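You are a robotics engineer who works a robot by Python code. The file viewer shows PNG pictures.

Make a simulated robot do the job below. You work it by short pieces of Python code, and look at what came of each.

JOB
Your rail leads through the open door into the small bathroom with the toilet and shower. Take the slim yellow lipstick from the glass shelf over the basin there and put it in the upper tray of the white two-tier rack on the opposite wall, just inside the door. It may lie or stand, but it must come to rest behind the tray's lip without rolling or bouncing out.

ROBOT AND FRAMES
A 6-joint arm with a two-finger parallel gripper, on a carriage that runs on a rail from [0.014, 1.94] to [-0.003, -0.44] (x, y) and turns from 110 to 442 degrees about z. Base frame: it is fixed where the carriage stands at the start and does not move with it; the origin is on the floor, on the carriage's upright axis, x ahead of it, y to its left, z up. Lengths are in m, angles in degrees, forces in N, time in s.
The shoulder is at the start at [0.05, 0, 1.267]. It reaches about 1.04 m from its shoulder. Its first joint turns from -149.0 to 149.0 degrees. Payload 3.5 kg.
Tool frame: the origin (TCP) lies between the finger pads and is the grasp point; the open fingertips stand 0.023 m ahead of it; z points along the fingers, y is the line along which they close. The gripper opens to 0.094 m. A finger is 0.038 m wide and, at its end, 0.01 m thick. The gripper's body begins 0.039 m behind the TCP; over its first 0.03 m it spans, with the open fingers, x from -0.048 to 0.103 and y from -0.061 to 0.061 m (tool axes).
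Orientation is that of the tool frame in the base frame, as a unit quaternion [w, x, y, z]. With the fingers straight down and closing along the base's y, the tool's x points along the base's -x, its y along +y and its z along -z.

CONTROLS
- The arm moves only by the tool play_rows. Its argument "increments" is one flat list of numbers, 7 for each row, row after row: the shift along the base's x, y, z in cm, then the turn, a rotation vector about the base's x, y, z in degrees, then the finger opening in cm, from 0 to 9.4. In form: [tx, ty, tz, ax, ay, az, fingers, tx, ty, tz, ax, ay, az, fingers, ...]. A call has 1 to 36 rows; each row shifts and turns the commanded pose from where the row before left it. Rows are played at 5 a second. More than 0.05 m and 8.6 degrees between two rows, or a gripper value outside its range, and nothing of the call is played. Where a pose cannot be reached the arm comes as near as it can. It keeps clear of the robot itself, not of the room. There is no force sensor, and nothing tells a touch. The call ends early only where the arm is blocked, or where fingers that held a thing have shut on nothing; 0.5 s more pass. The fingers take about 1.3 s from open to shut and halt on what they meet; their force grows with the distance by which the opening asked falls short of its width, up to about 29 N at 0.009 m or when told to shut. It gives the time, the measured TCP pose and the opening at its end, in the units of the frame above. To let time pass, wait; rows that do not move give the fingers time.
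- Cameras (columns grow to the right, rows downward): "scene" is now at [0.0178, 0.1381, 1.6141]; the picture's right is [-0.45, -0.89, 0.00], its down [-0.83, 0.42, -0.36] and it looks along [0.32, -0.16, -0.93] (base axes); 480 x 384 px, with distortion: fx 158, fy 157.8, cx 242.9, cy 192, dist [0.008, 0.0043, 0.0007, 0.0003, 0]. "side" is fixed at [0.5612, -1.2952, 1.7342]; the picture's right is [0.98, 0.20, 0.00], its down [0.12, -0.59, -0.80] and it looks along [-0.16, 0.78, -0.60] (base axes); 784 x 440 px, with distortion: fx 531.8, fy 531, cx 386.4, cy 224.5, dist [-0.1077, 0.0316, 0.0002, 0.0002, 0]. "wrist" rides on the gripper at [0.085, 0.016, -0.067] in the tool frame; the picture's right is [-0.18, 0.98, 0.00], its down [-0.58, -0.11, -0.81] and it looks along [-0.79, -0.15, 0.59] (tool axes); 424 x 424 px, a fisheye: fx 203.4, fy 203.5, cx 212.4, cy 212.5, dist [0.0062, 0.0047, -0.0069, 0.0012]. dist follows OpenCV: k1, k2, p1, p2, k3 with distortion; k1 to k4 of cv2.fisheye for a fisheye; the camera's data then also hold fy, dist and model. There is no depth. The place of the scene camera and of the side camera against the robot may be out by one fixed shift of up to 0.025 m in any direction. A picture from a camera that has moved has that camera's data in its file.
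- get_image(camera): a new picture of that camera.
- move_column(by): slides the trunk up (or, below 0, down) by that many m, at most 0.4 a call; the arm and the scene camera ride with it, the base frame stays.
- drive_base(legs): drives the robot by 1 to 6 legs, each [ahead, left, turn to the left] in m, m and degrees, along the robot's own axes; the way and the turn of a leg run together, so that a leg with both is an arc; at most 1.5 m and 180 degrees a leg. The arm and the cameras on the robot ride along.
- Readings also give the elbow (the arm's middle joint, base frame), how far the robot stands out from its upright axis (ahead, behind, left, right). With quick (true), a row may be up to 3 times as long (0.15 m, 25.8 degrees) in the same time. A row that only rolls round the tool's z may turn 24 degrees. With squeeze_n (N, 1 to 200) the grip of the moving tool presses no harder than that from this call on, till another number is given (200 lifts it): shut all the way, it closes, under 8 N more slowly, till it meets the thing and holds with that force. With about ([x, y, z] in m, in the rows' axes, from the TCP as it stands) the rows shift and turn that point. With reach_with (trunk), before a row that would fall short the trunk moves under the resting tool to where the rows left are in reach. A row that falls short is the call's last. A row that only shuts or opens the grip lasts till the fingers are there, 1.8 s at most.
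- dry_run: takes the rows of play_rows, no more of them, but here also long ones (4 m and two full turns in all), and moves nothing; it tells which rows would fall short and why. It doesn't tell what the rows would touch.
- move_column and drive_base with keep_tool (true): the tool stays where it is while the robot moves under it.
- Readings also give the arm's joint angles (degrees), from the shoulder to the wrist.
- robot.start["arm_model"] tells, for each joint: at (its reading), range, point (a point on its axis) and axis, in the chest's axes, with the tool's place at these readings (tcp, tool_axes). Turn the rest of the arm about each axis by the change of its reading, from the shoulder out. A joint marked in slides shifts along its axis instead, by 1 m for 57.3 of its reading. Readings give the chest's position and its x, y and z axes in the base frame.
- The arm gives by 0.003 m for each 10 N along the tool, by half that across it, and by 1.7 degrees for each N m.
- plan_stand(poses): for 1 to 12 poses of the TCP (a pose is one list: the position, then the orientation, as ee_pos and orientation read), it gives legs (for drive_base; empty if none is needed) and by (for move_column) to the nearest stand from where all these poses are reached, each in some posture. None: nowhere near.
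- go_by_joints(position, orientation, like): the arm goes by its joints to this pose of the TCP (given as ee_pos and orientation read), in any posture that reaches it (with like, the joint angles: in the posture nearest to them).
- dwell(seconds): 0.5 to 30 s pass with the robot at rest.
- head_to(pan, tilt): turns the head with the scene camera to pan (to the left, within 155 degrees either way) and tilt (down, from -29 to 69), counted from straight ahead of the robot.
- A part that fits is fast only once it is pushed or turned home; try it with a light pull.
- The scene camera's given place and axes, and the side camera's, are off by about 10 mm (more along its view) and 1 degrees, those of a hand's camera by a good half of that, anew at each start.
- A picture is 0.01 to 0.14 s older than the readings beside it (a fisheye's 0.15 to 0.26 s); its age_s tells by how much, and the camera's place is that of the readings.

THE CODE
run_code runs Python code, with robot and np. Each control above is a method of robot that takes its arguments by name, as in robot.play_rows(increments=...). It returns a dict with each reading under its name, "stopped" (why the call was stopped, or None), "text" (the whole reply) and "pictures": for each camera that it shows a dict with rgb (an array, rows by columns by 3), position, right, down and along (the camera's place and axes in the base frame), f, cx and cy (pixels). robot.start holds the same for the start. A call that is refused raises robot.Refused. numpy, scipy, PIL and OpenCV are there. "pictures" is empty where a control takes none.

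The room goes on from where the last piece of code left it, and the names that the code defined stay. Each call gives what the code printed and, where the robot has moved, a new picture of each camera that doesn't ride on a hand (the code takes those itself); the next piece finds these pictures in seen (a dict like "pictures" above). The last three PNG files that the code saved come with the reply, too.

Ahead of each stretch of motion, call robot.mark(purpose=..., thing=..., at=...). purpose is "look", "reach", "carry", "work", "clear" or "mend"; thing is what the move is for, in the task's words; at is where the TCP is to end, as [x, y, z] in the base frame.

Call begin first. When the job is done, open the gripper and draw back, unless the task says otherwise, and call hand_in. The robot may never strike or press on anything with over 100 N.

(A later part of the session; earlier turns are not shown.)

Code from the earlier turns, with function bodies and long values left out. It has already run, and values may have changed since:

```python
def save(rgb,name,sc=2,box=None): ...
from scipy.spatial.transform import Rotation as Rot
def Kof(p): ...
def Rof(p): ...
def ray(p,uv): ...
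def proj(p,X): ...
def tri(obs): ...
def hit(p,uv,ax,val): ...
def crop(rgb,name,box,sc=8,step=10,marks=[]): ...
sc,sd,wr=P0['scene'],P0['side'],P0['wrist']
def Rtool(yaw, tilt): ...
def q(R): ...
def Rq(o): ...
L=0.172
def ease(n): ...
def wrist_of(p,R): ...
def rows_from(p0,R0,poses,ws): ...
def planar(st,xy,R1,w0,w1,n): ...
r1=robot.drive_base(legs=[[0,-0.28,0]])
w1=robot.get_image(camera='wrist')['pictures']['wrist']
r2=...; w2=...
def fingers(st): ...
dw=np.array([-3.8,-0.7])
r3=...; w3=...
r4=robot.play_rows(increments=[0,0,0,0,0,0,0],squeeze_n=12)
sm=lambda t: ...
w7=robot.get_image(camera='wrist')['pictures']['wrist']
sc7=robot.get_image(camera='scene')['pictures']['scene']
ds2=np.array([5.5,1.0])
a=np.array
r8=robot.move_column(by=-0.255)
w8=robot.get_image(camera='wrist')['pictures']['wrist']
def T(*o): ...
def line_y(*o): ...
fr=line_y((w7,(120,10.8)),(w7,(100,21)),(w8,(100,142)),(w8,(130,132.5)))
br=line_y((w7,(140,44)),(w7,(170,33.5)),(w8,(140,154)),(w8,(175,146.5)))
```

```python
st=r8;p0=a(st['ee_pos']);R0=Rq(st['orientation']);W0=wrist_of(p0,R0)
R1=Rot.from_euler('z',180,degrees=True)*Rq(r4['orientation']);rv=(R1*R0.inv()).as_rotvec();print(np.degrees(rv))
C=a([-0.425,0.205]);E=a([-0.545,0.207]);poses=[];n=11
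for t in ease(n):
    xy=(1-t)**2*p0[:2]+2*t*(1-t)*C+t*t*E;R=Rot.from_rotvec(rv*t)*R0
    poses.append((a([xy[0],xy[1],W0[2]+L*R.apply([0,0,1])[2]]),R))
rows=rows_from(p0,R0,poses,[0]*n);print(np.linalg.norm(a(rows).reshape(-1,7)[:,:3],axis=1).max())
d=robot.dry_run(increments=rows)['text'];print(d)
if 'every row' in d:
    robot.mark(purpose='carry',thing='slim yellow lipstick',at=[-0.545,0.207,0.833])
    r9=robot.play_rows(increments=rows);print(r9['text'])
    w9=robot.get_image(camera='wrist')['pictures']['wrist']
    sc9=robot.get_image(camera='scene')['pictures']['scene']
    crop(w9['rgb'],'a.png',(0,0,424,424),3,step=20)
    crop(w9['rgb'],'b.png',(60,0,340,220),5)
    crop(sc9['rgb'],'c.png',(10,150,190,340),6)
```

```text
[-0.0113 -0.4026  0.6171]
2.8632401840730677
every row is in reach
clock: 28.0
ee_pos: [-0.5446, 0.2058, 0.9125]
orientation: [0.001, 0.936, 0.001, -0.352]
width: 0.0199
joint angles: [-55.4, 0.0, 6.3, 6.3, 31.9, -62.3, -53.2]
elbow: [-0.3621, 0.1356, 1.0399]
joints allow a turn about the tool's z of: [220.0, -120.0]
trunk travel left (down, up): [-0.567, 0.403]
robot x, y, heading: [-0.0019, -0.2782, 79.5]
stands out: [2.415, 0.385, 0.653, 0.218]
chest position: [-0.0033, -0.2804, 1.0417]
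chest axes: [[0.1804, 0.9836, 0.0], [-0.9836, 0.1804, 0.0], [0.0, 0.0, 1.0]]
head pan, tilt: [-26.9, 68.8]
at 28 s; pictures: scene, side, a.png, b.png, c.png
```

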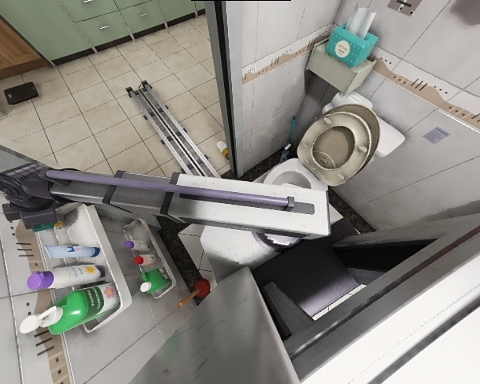

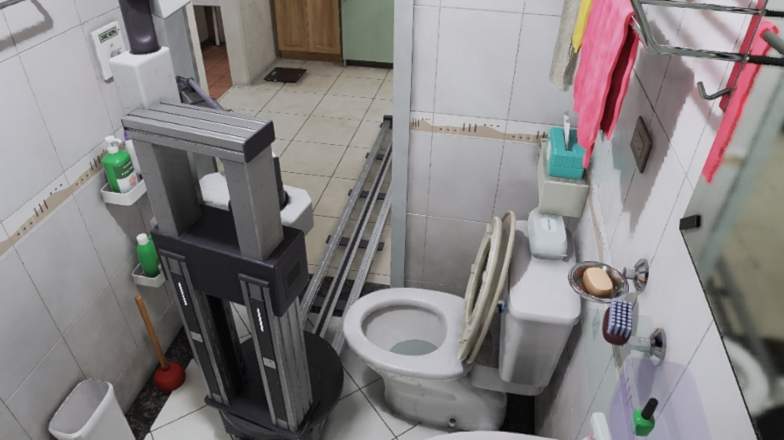

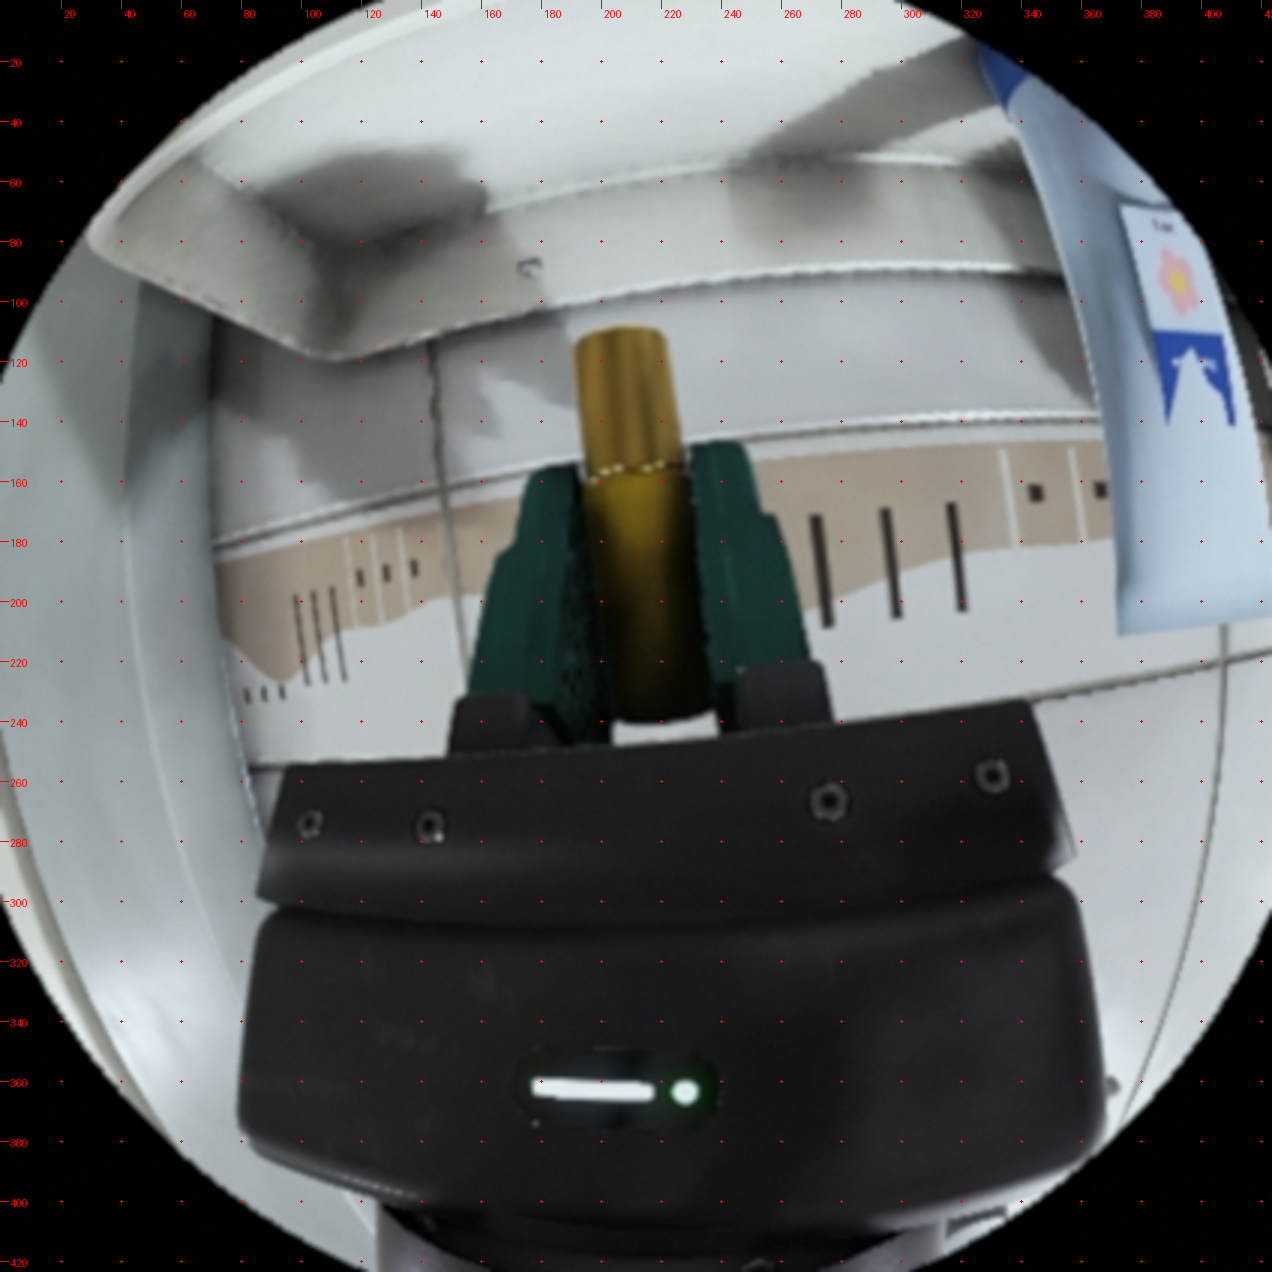

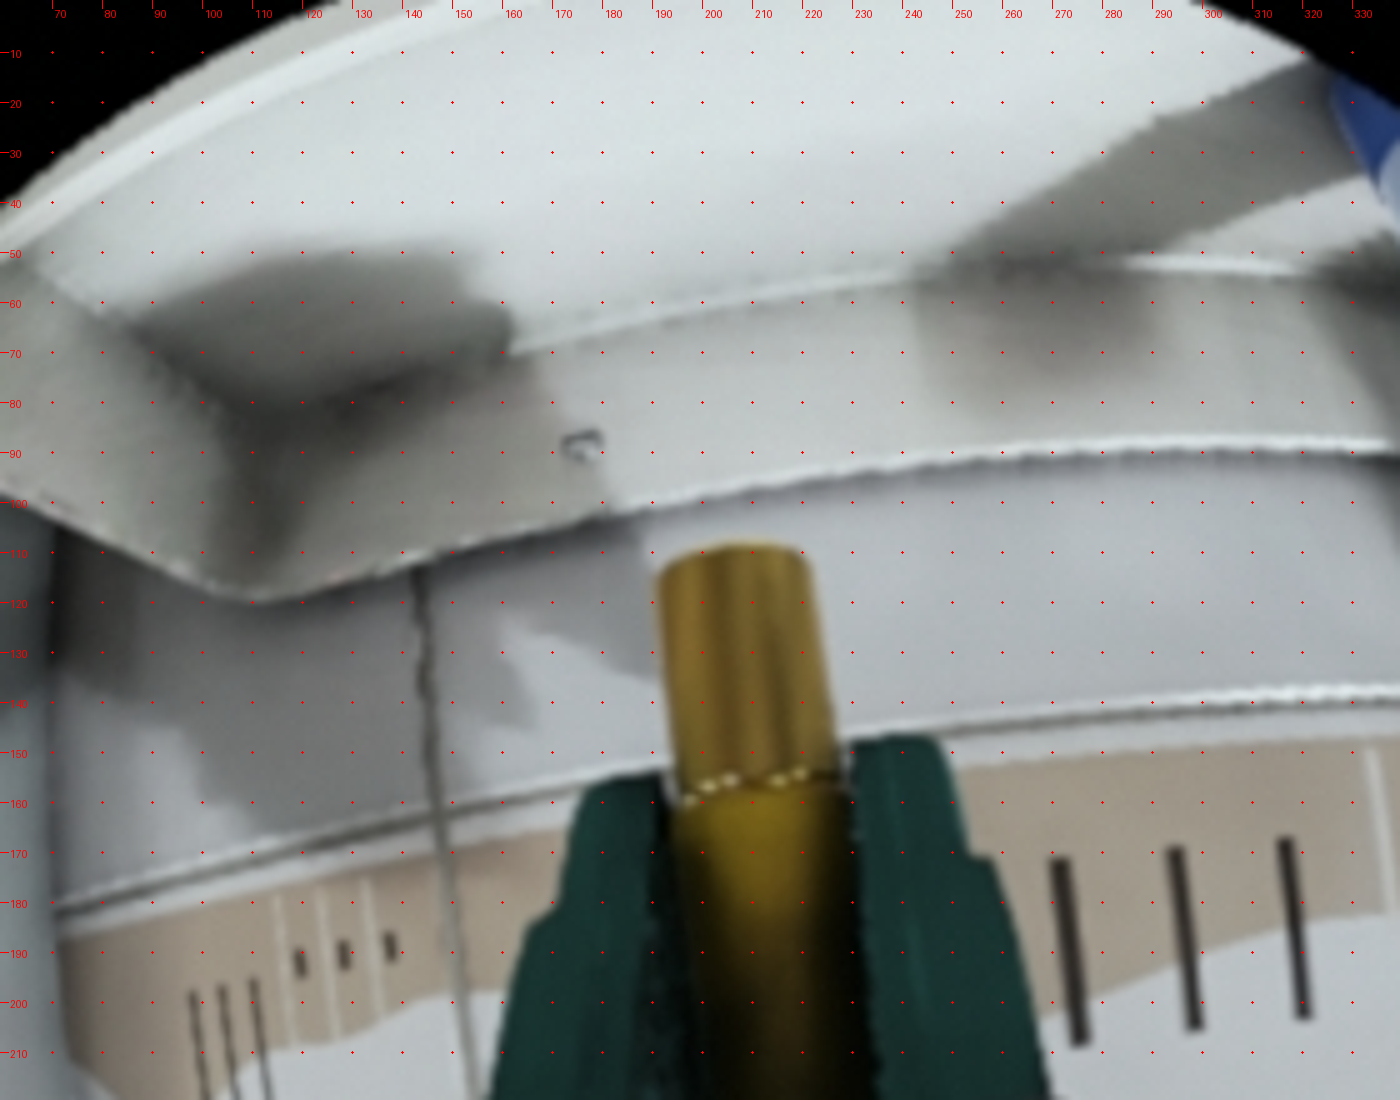

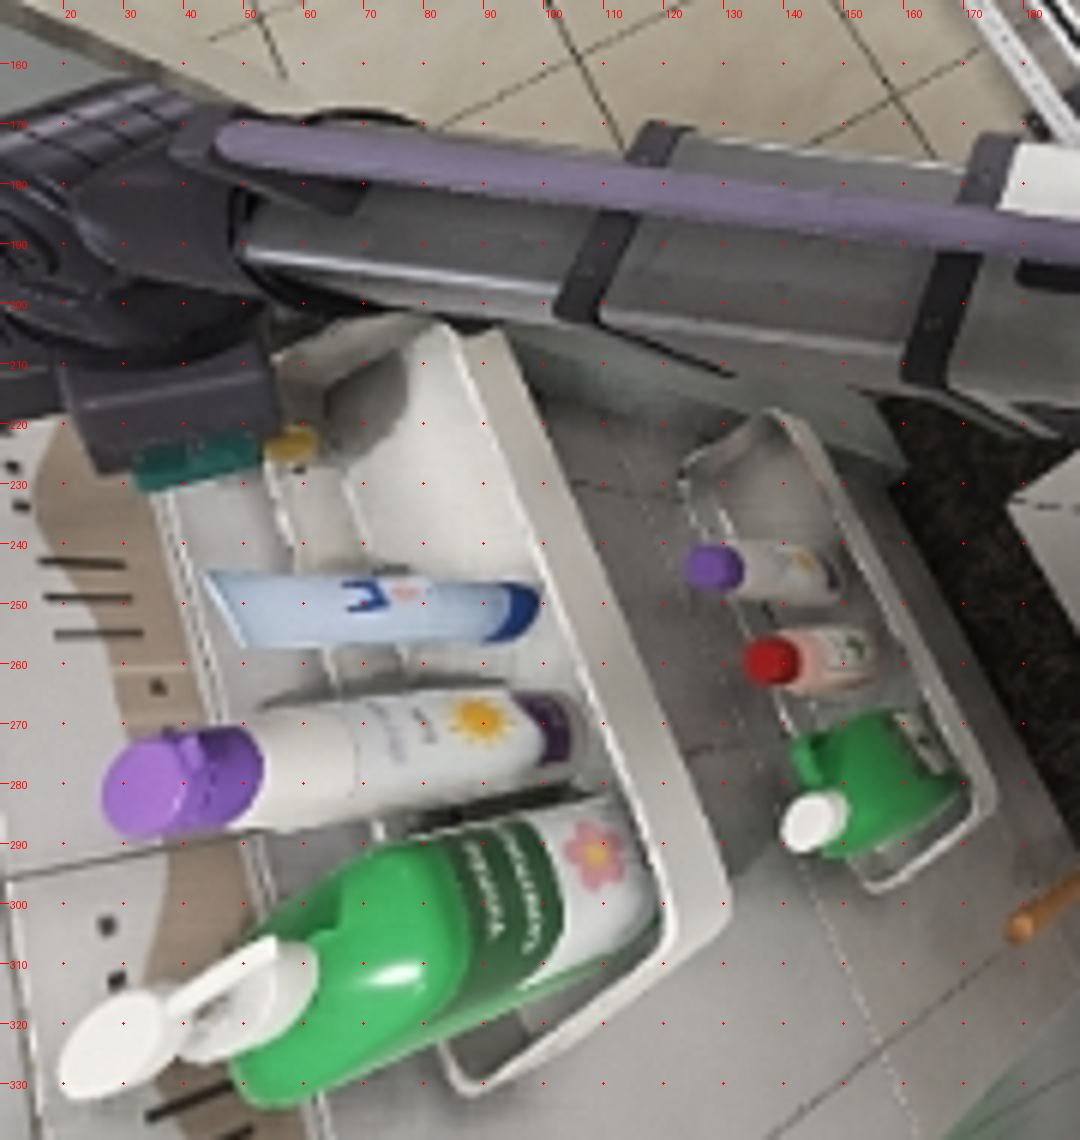

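```python
from scipy.optimize import least_squares
V={0:wr,1:w1,2:w2,3:w3,7:w7,8:w8,9:w9}
F={'screw':{7:(130.8,42),8:(125.8,148.8),9:(176,88.5)},
'd1':{7:(127.3,85.1),8:(131.5,215.8)},'d3':{7:(147.6,78),8:(153.9,213)},
's1':{7:(104,82.5),8:(103.3,202),9:(119.7,192.3)},'s3':{7:(111.8,79),8:(111.3,200.3),9:(137.6,188.8)},
'b1':{7:(162.3,61),9:(271.3,171)},'b1e':{7:(162.8,73),9:(275.6,208.7)},'b3':{7:(182.2,56),9:(316.5,167)},'b3e':{7:(183.2,67.5),9:(320.4,203.4)},
'e1':{7:(197,52),9:(344.7,163.7)},'e2':{7:(210.3,49.3),9:(366.5,162.8)},'tube':{7:(180.3,48.5),9:(372,211)},
'ltop':{0:(6.2,296.3),1:(64.8,317.7),2:(212.7,225.3),3:(220,237)},
'lmid':{0:(9.8,280),1:(69.2,294),2:(207.3,182.6),3:(210.3,158.5)},
'lbot':{0:(12.5,271.5),1:(72.6,280.7),2:(204.3,156),3:(205,114.3)}}
def fit(V,F,fing):
    vs=list(V);fs=list(F)
    X0=[tri([(V[k],uv) for k,uv in F[f].items()])[0] for f in fs]
    def cam(x,k):
        p=dict(V[k]);R=Rof(p);i=6+6*vs.index(k)
        R2=Rot.from_rotvec(x[i+3:i+6]).as_matrix()@R@Rot.from_rotvec(x[3:6]).as_matrix()
        p['position']=p['position']+R@x[:3]+x[i:i+3];p['right'],p['down'],p['along']=R2.T;return p
    n0=6+6*len(vs)
    def res(x):
        cs={k:cam(x,k) for k in vs};r=[x[:3]/.004,x[3:6]/.01]
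        for j in range(len(vs)): r+=[x[6+6*j:9+6*j]/.001,x[9+6*j:12+6*j]/.002]
        for j,f in enumerate(fs):
            for k,uv in F[f].items(): r.append((proj(cs[k],x[n0+3*j:n0+3*j+3])-uv)/.6)
        for k,X,uv in fing: r.append((proj(cs[k],X)-uv)/2)
        return np.concatenate(r)
    o=least_squares(res,np.concatenate([np.zeros(n0)]+X0),x_scale=.01)
    print('cost',o.cost,'dt',o.x[:3],'dr',np.degrees(o.x[3:6]))
    return {k:cam(o.x,k) for k in vs},{f:o.x[n0+3*j:n0+3*j+3] for j,f in enumerate(fs)}
f2=fingers(r2);f1=fingers(r1)
fing=[(2,f2[0],(166,158.3)),(2,f2[1],(183.8,199)),(2,f2[4],(256.7,143.7)),(1,f1[0],(133.3,165.5)),(1,f1[1],(155.8,202)),(1,f1[4],(295.8,140.8)),(1,f1[5],(290.2,186))]
CS,XS=fit(V,F,fing)
for f in XS: print(f,XS[f])
def ly(*o):
    A=[];b=[]
    for k,uv in o:
        c,d=ray(CS[k],uv);n=a([d[2],-d[0]]);n/=np.linalg.norm(n);A.append(n);b.append(n@c[[0,2]])
    return np.linalg.lstsq(a(A),a(b),rcond=None)[0]
fr=ly((7,(120,10.8)),(7,(100,21)),(8,(100,142)),(8,(130,132.5)),(9,(100,22.5)),(9,(130,9)));print('front rim',fr)
br=ly((7,(140,44)),(7,(170,33.5)),(8,(140,154)),(8,(175,146.5)),(9,(200,98)),(9,(270,89)));print('back rim',br)
print('front bottom',hit(CS[8],(120,103),0,fr[0]+.002),hit(CS[8],(160,89.5),0,fr[0]+.002))
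for uv in[(200,63.5),(230,56.8),(300,54.5)]: print('floor',hit(CS[9],uv,0,br[0]+.002))
print('foot below TCP',r3['ee_pos'][2]-XS['lbot'][2], 'cam-foot',CS[3]['position'][2]-XS['lbot'][2],'cam9',CS[9]['position'])
```

```text
cost 13.162775728388048 dt [-0.0016  0.0015  0.0025] dr [ 0.6799 -0.2144 -0.6253]
screw [-0.5962  0.2363  0.8064]
d1 [-0.6021  0.2412  0.924 ]
d3 [-0.6022  0.1966  0.9235]
s1 [-0.602   0.3022  0.8918]
s3 [-0.6022  0.2823  0.8914]
b1 [-0.6024  0.1658  0.8914]
b1e [-0.6028  0.1656  0.922 ]
b3 [-0.6029  0.1261  0.8911]
b3e [-0.6026  0.1261  0.9216]
e1 [-0.6028  0.0977  0.8897]
e2 [-0.6027  0.0729  0.8896]
tube [-0.5445  0.1143  0.9247]
ltop [ 0.7894 -0.742   1.1563]
lmid [ 0.7868 -0.7422  1.1116]
lbot [ 0.7873 -0.7424  1.0842]
front rim [-0.4911  0.8233]
back rim [-0.5993  0.8203]
front bottom [-0.4891  0.1779  0.7805] [-0.4891  0.1241  0.7794]
floor [-0.5973  0.2123  0.7828]
floor [-0.5973  0.1842  0.7803]
floor [-0.5973  0.1179  0.7817]
foot below TCP 0.054089143747395596 cam-foot 0.049888510743052894 cam9 [-0.4379  0.1927  0.9085]
at 28 s; pictures: none, as the robot has not moved
```

```python
robot.mark(purpose='carry',thing='slim yellow lipstick',at=[-0.545,0.206,0.834])
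r10=robot.move_column(by=-0.068);print(r10['text'])
w10=robot.get_image(camera='wrist')['pictures']['wrist']
sc10=robot.get_image(camera='scene')['pictures']['scene']
crop(w10['rgb'],'a.png',(0,0,424,424),3,step=20)
crop(w10['rgb'],'b.png',(70,20,350,260),5)
crop(sc10['rgb'],'c.png',(0,170,120,290),9)
```

```text
clock: 29.3
ee_pos: [-0.5452, 0.2065, 0.8458]
orientation: [0.001, 0.936, 0.001, -0.352]
width: 0.0199
joint angles: [-55.4, 0.0, 6.3, 6.3, 32.0, -62.3, -53.2]
elbow: [-0.3623, 0.1365, 0.9721]
trunk travel left (down, up): [-0.499, 0.471]
robot x, y, heading: [-0.0019, -0.2782, 79.5]
stands out: [2.415, 0.385, 0.653, 0.218]
chest position: [-0.0028, -0.2798, 0.9747]
chest axes: [[0.1804, 0.9836, 0.0], [-0.9836, 0.1804, 0.0], [0.0, 0.0, 1.0]]
head pan, tilt: [-26.9, 68.8]
at 29 s; pictures: scene, side, a.png, b.png, c.png
```

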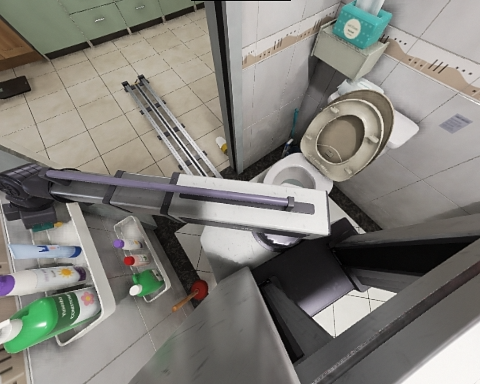

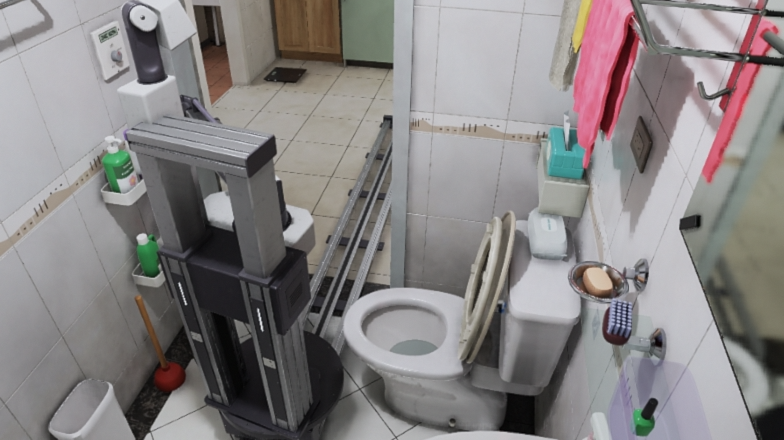

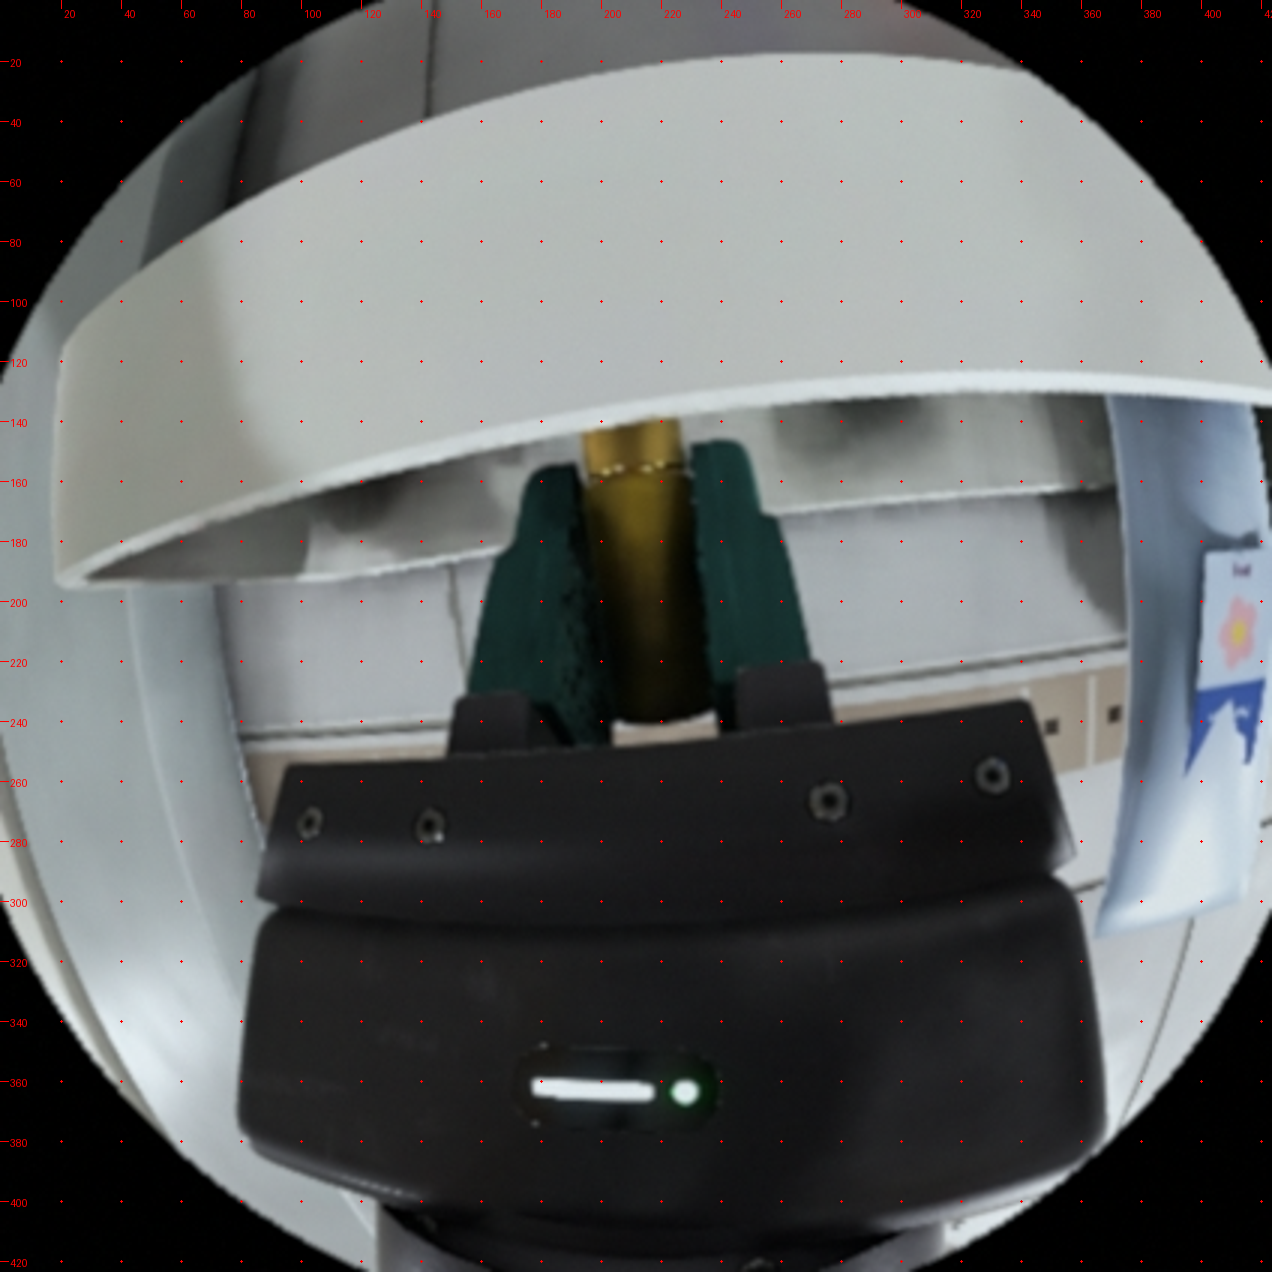

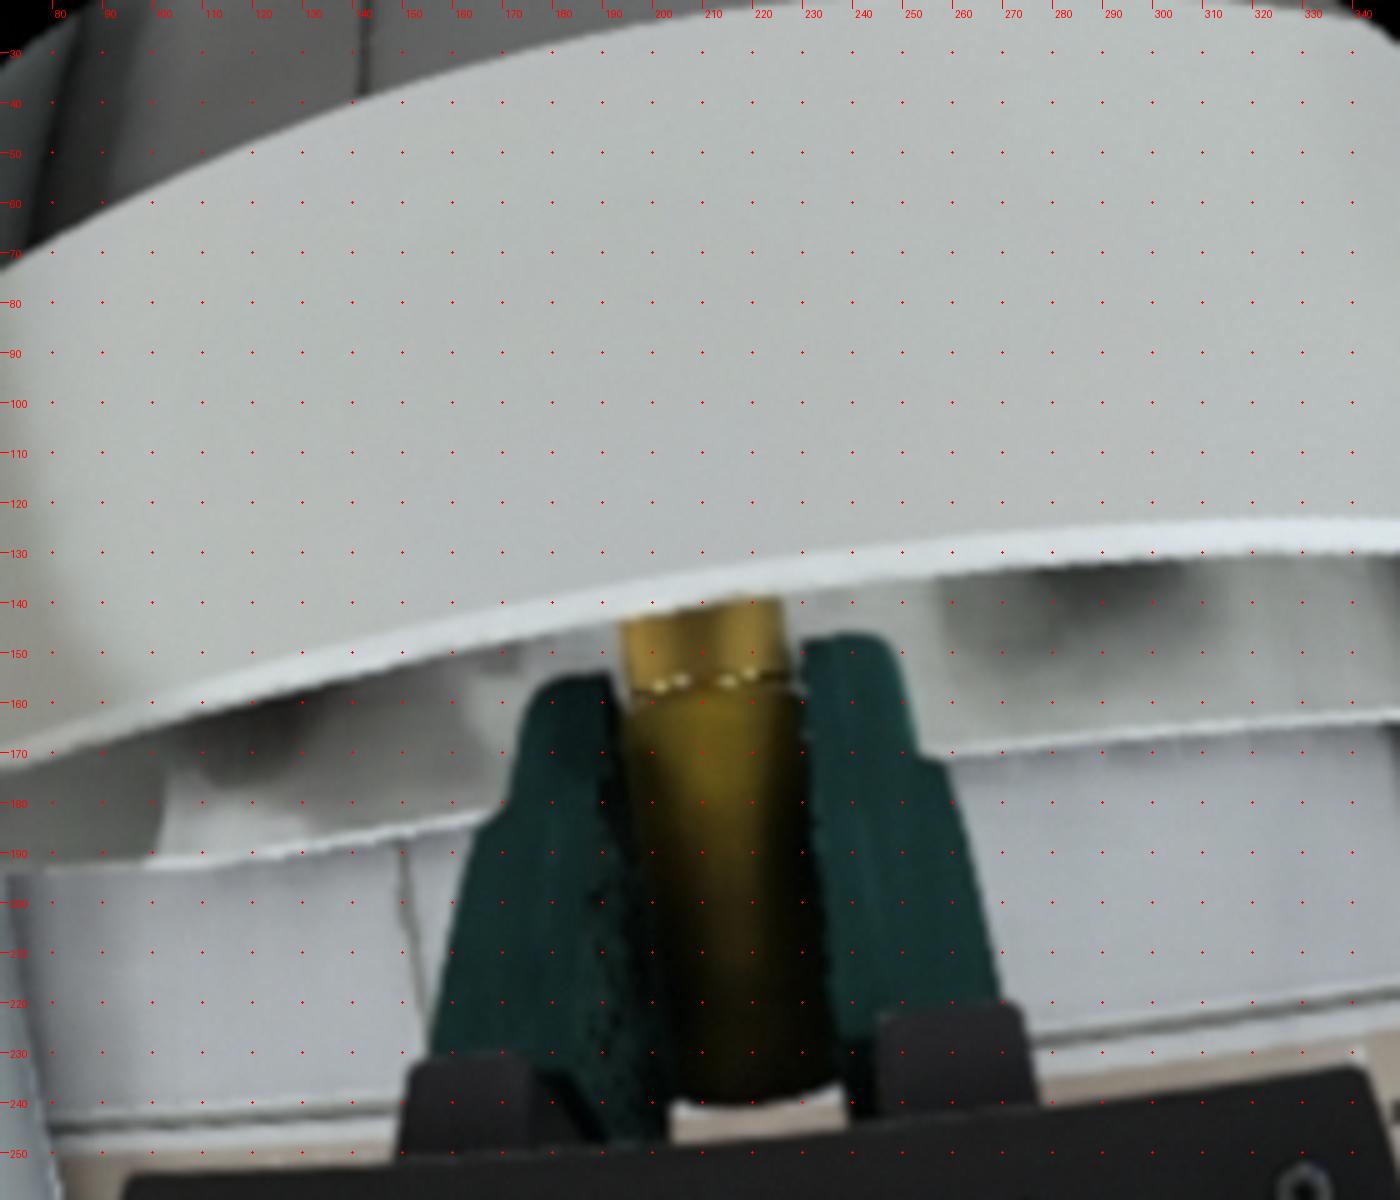

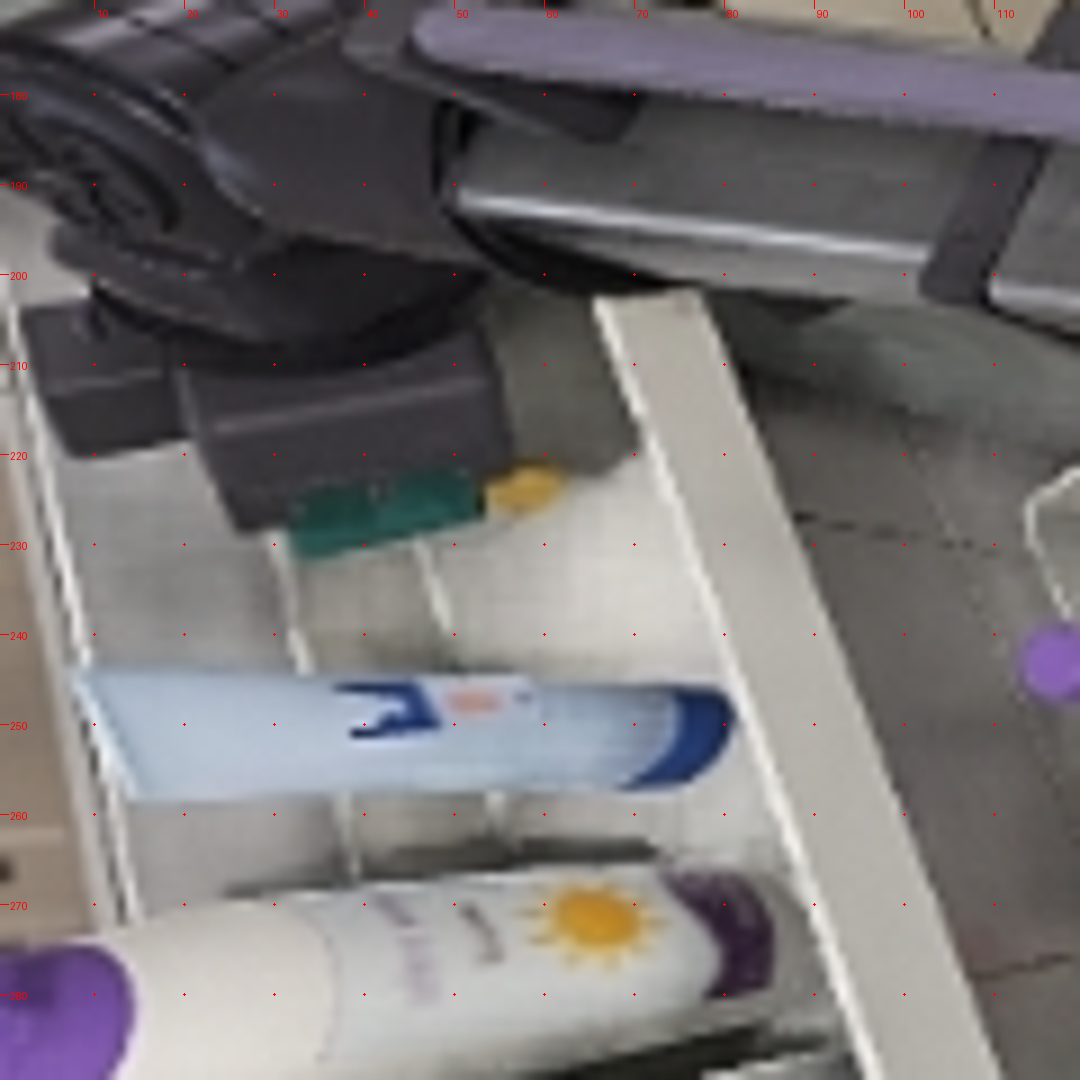

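```python
V[10]=w10
F['e1'][10]=(349.8,241.8);F['e2'][10]=(370.8,237.6);F['tube'][10]=(365,311.5);F['screw'][10]=(170,151)
CS,XS=fit(V,F,fing)
print({k:XS[k] for k in('screw','e1','lbot','ltop')})
fr=ly((7,(120,10.8)),(8,(130,132.5)),(9,(100,22.5)),(9,(130,9)),(10,(160,145.3)),(10,(240,132.3)));print('front rim',fr)
br=ly((7,(140,44)),(8,(175,146.5)),(9,(200,98)),(9,(270,89)),(10,(150,186)),(10,(280,168)));print('back rim',br)
print('front bottom',hit(CS[10],(160,33.7),0,fr[0]+.002),hit(CS[10],(200,23.5),0,fr[0]+.002),ly((8,(120,103)),(10,(200,23.5))))
for uv in[(200,63.5),(230,56.8),(300,54.5)]: print('floor',hit(CS[9],uv,0,br[0]+.002))
print('foot now',CS[10]['position'][2]-(CS[3]['position'][2]-XS['lbot'][2]), hit(CS[10],(206,114.3),0,r10['ee_pos'][0]-.001))
```

```text
cost 49.884802747303375 dt [-0.001   0.0023  0.0027] dr [ 1.2307 -0.4733 -0.8442]
{'screw': array([-0.5993,  0.2419,  0.7991]), 'e1': array([-0.5992,  0.0999,  0.8881]), 'lbot': array([ 0.7869, -0.7427,  1.0835]), 'ltop': array([ 0.7897, -0.7422,  1.1556])}
front rim [-0.4837  0.8279]
back rim [-0.59   0.823]
front bottom [-0.4817  0.2047  0.7963] [-0.4817  0.1936  0.7961] [-0.5095  0.7631]
floor [-0.588   0.2136  0.7851]
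floor [-0.588   0.1866  0.7828]
floor [-0.588   0.1227  0.7842]
foot now 0.7923514798748937 [-0.5462  0.2032  0.7957]
at 29 s; pictures: none, as the robot has not moved
```

```python
del F['screw'][10]
CS,XS=fit(V,F,fing)
print({k:XS[k] for k in('screw','e1','lbot','ltop')},proj(CS[10],XS['screw']))
fr=ly((7,(120,10.8)),(8,(130,132.5)),(9,(100,22.5)),(9,(130,9)),(10,(160,145.3)),(10,(240,132.3)));print('front rim',fr)
print(ly((9,(100,22.5)),(9,(130,9)),(10,(100,164.5)),(10,(130,154))),ly((7,(120,10.8)),(10,(160,145.3))),ly((8,(130,132.5)),(9,(130,9))))
br=ly((7,(140,44)),(8,(175,146.5)),(9,(200,98)),(9,(270,89)),(10,(150,186)),(10,(280,168)));print('back rim',br)
print('front bottom',hit(CS[10],(160,33.7),0,fr[0]+.002),hit(CS[10],(200,23.5),0,fr[0]+.002),ly((8,(120,103)),(10,(200,23.5))))
for uv in[(200,63.5),(230,56.8),(300,54.5)]: print('floor',hit(CS[9],uv,0,br[0]+.002))
print('foot now',CS[10]['position'][2]-(CS[3]['position'][2]-XS['lbot'][2]), hit(CS[10],(206,114.3),0,r10['ee_pos'][0]-.001))
for k in (7,8,9,10): print(k,CS[k]['position'],V[k]['position'])
```

```text
cost 14.59345135176635 dt [-0.0017  0.0015  0.0023] dr [ 0.655  -0.1931 -0.5766]
{'screw': array([-0.5961,  0.2358,  0.8065]), 'e1': array([-0.6021,  0.0977,  0.8901]), 'lbot': array([ 0.7871, -0.7423,  1.0843]), 'ltop': array([ 0.7891, -0.742 ,  1.1563])} [182.24   159.6636]
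front rim [-0.4896  0.8244]
[-0.4875  0.8262] [-0.492   0.8239] [-0.4887  0.8244]
back rim [-0.5971  0.8222]
front bottom [-0.4876  0.2105  0.7839] [-0.4876  0.197   0.7837] [-0.4919  0.7787]
floor [-0.5951  0.2115  0.7846]
floor [-0.5951  0.1839  0.7822]
floor [-0.5951  0.1184  0.7835]
foot now 0.7911923058876063 [-0.5462  0.206   0.793 ]
7 [-0.2906  0.051   1.1645] [-0.2895  0.0477  1.1629]
8 [-0.2915  0.0486  0.9096] [-0.2895  0.0467  0.9084]
9 [-0.4377  0.1924  0.9085] [-0.4352  0.1916  0.907 ]
10 [-0.4383  0.1924  0.841 ] [-0.4364  0.1898  0.8395]
at 29 s; pictures: none, as the robot has not moved
```

```python
robot.mark(purpose='carry',thing='slim yellow lipstick',at=[-0.545,0.206,0.836])
r11=robot.move_column(by=-0.0095);print(r11['text'])
w11=robot.get_image(camera='wrist')['pictures']['wrist']
sc11=robot.get_image(camera='scene')['pictures']['scene']
crop(w11['rgb'],'b.png',(70,20,350,260),5)
crop(sc11['rgb'],'c.png',(0,170,120,290),9)
```

```text
clock: 30.1
ee_pos: [-0.5445, 0.2061, 0.8358]
orientation: [0.002, 0.935, 0.002, -0.354]
width: 0.0199
joint angles: [-55.4, 0.0, 6.2, 6.3, 32.0, -62.3, -53.2]
elbow: [-0.3609, 0.1364, 0.9652]
trunk travel left (down, up): [-0.49, 0.48]
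robot x, y, heading: [-0.0019, -0.2782, 79.5]
stands out: [2.415, 0.385, 0.653, 0.219]
chest position: [-0.0024, -0.28, 0.9651]
chest axes: [[0.1804, 0.9836, 0.0001], [-0.9836, 0.1804, 0.0001], [0.0001, -0.0001, 1.0]]
head pan, tilt: [-26.9, 68.8]
at 30 s; pictures: scene, side, b.png, c.png
```

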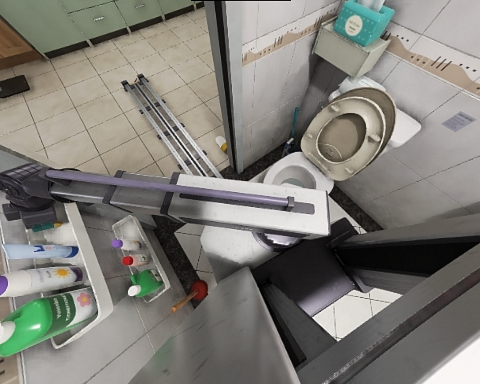

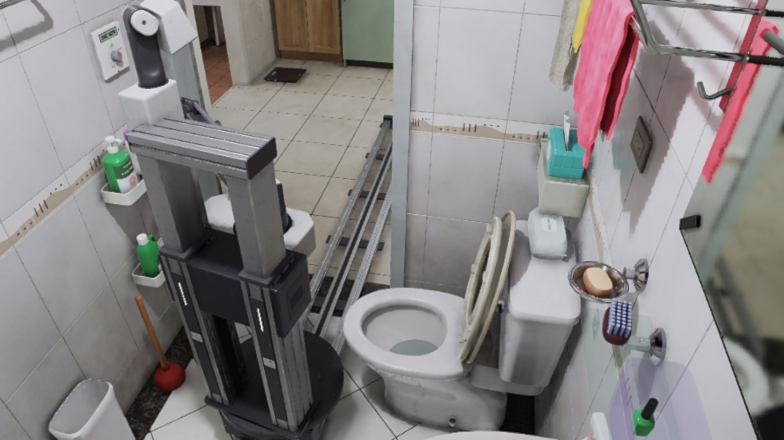

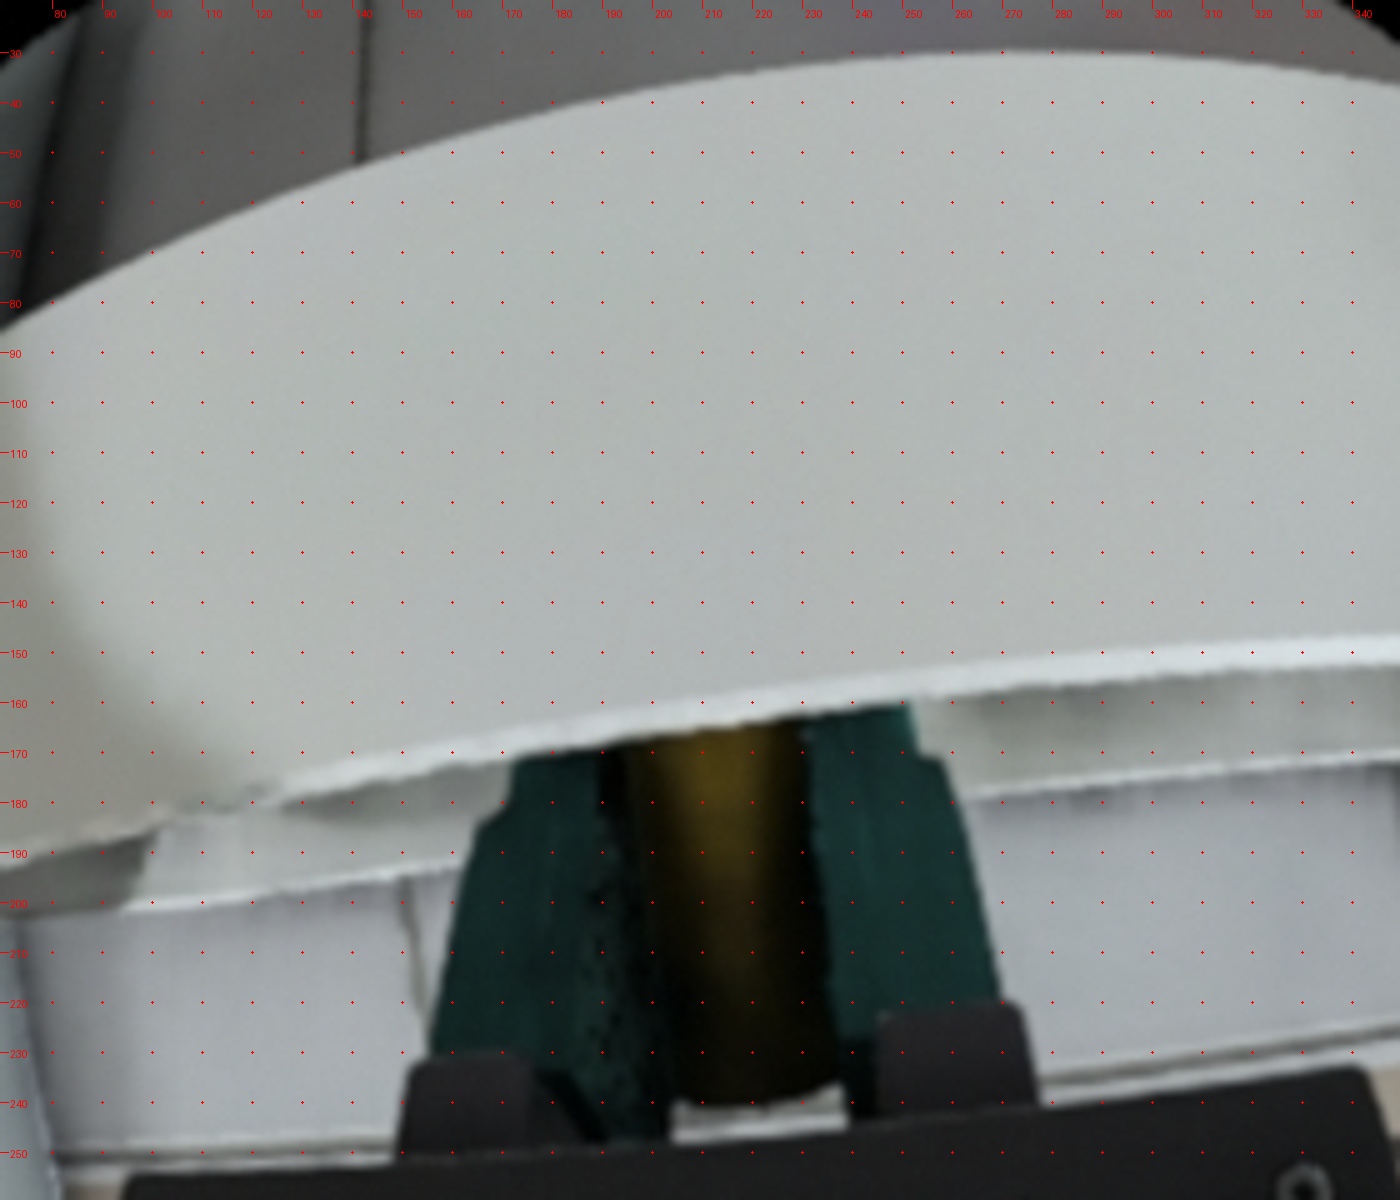

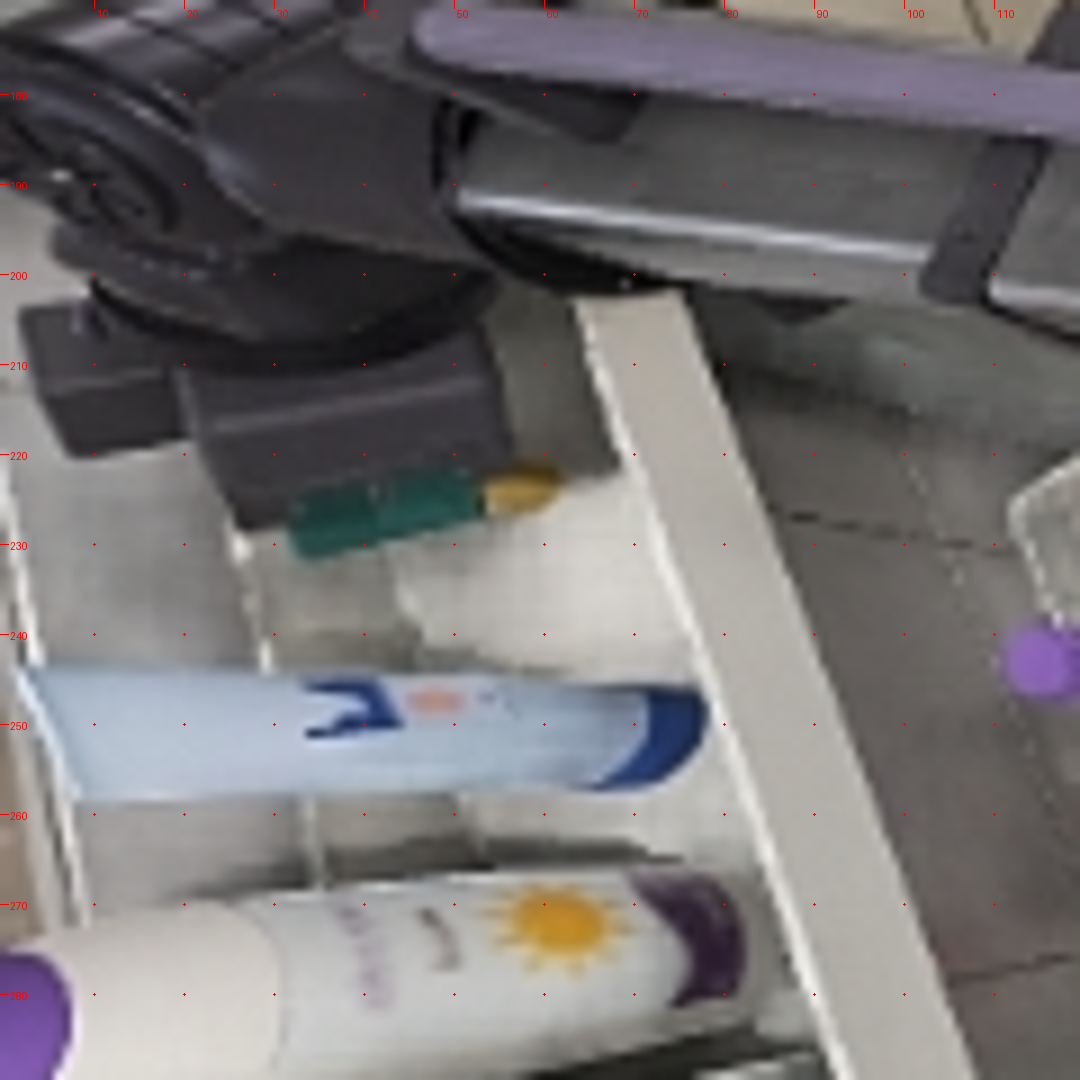

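```python
robot.mark(purpose='clear',thing='slim yellow lipstick',at=[-0.545,0.206,0.906])
r12=robot.play_rows(increments=[0,0,0,0,0,0,4.5]);print(r12['text'])
w12=robot.get_image(camera='wrist')['pictures']['wrist']
sc12=robot.get_image(camera='scene')['pictures']['scene']
crop(w12['rgb'],'b.png',(70,20,350,260),5)
crop(sc12['rgb'],'c.png',(0,170,120,290),9)
```

```text
clock: 30.8
ee_pos: [-0.5445, 0.2061, 0.8358]
orientation: [0.001, 0.936, 0.001, -0.352]
width: 0.0447
joint angles: [-55.4, 0.0, 6.2, 6.3, 32.0, -62.3, -53.2]
elbow: [-0.3609, 0.1364, 0.9652]
joints allow a turn about the tool's z of: [220.0, -120.0]
trunk travel left (down, up): [-0.49, 0.48]
robot x, y, heading: [-0.0019, -0.2782, 79.5]
stands out: [2.415, 0.385, 0.655, 0.218]
chest position: [-0.0025, -0.2799, 0.9652]
chest axes: [[0.1804, 0.9836, 0.0], [-0.9836, 0.1804, 0.0], [0.0, 0.0, 1.0]]
head pan, tilt: [-26.9, 68.8]
at 31 s; pictures: scene, side, b.png, c.png
```

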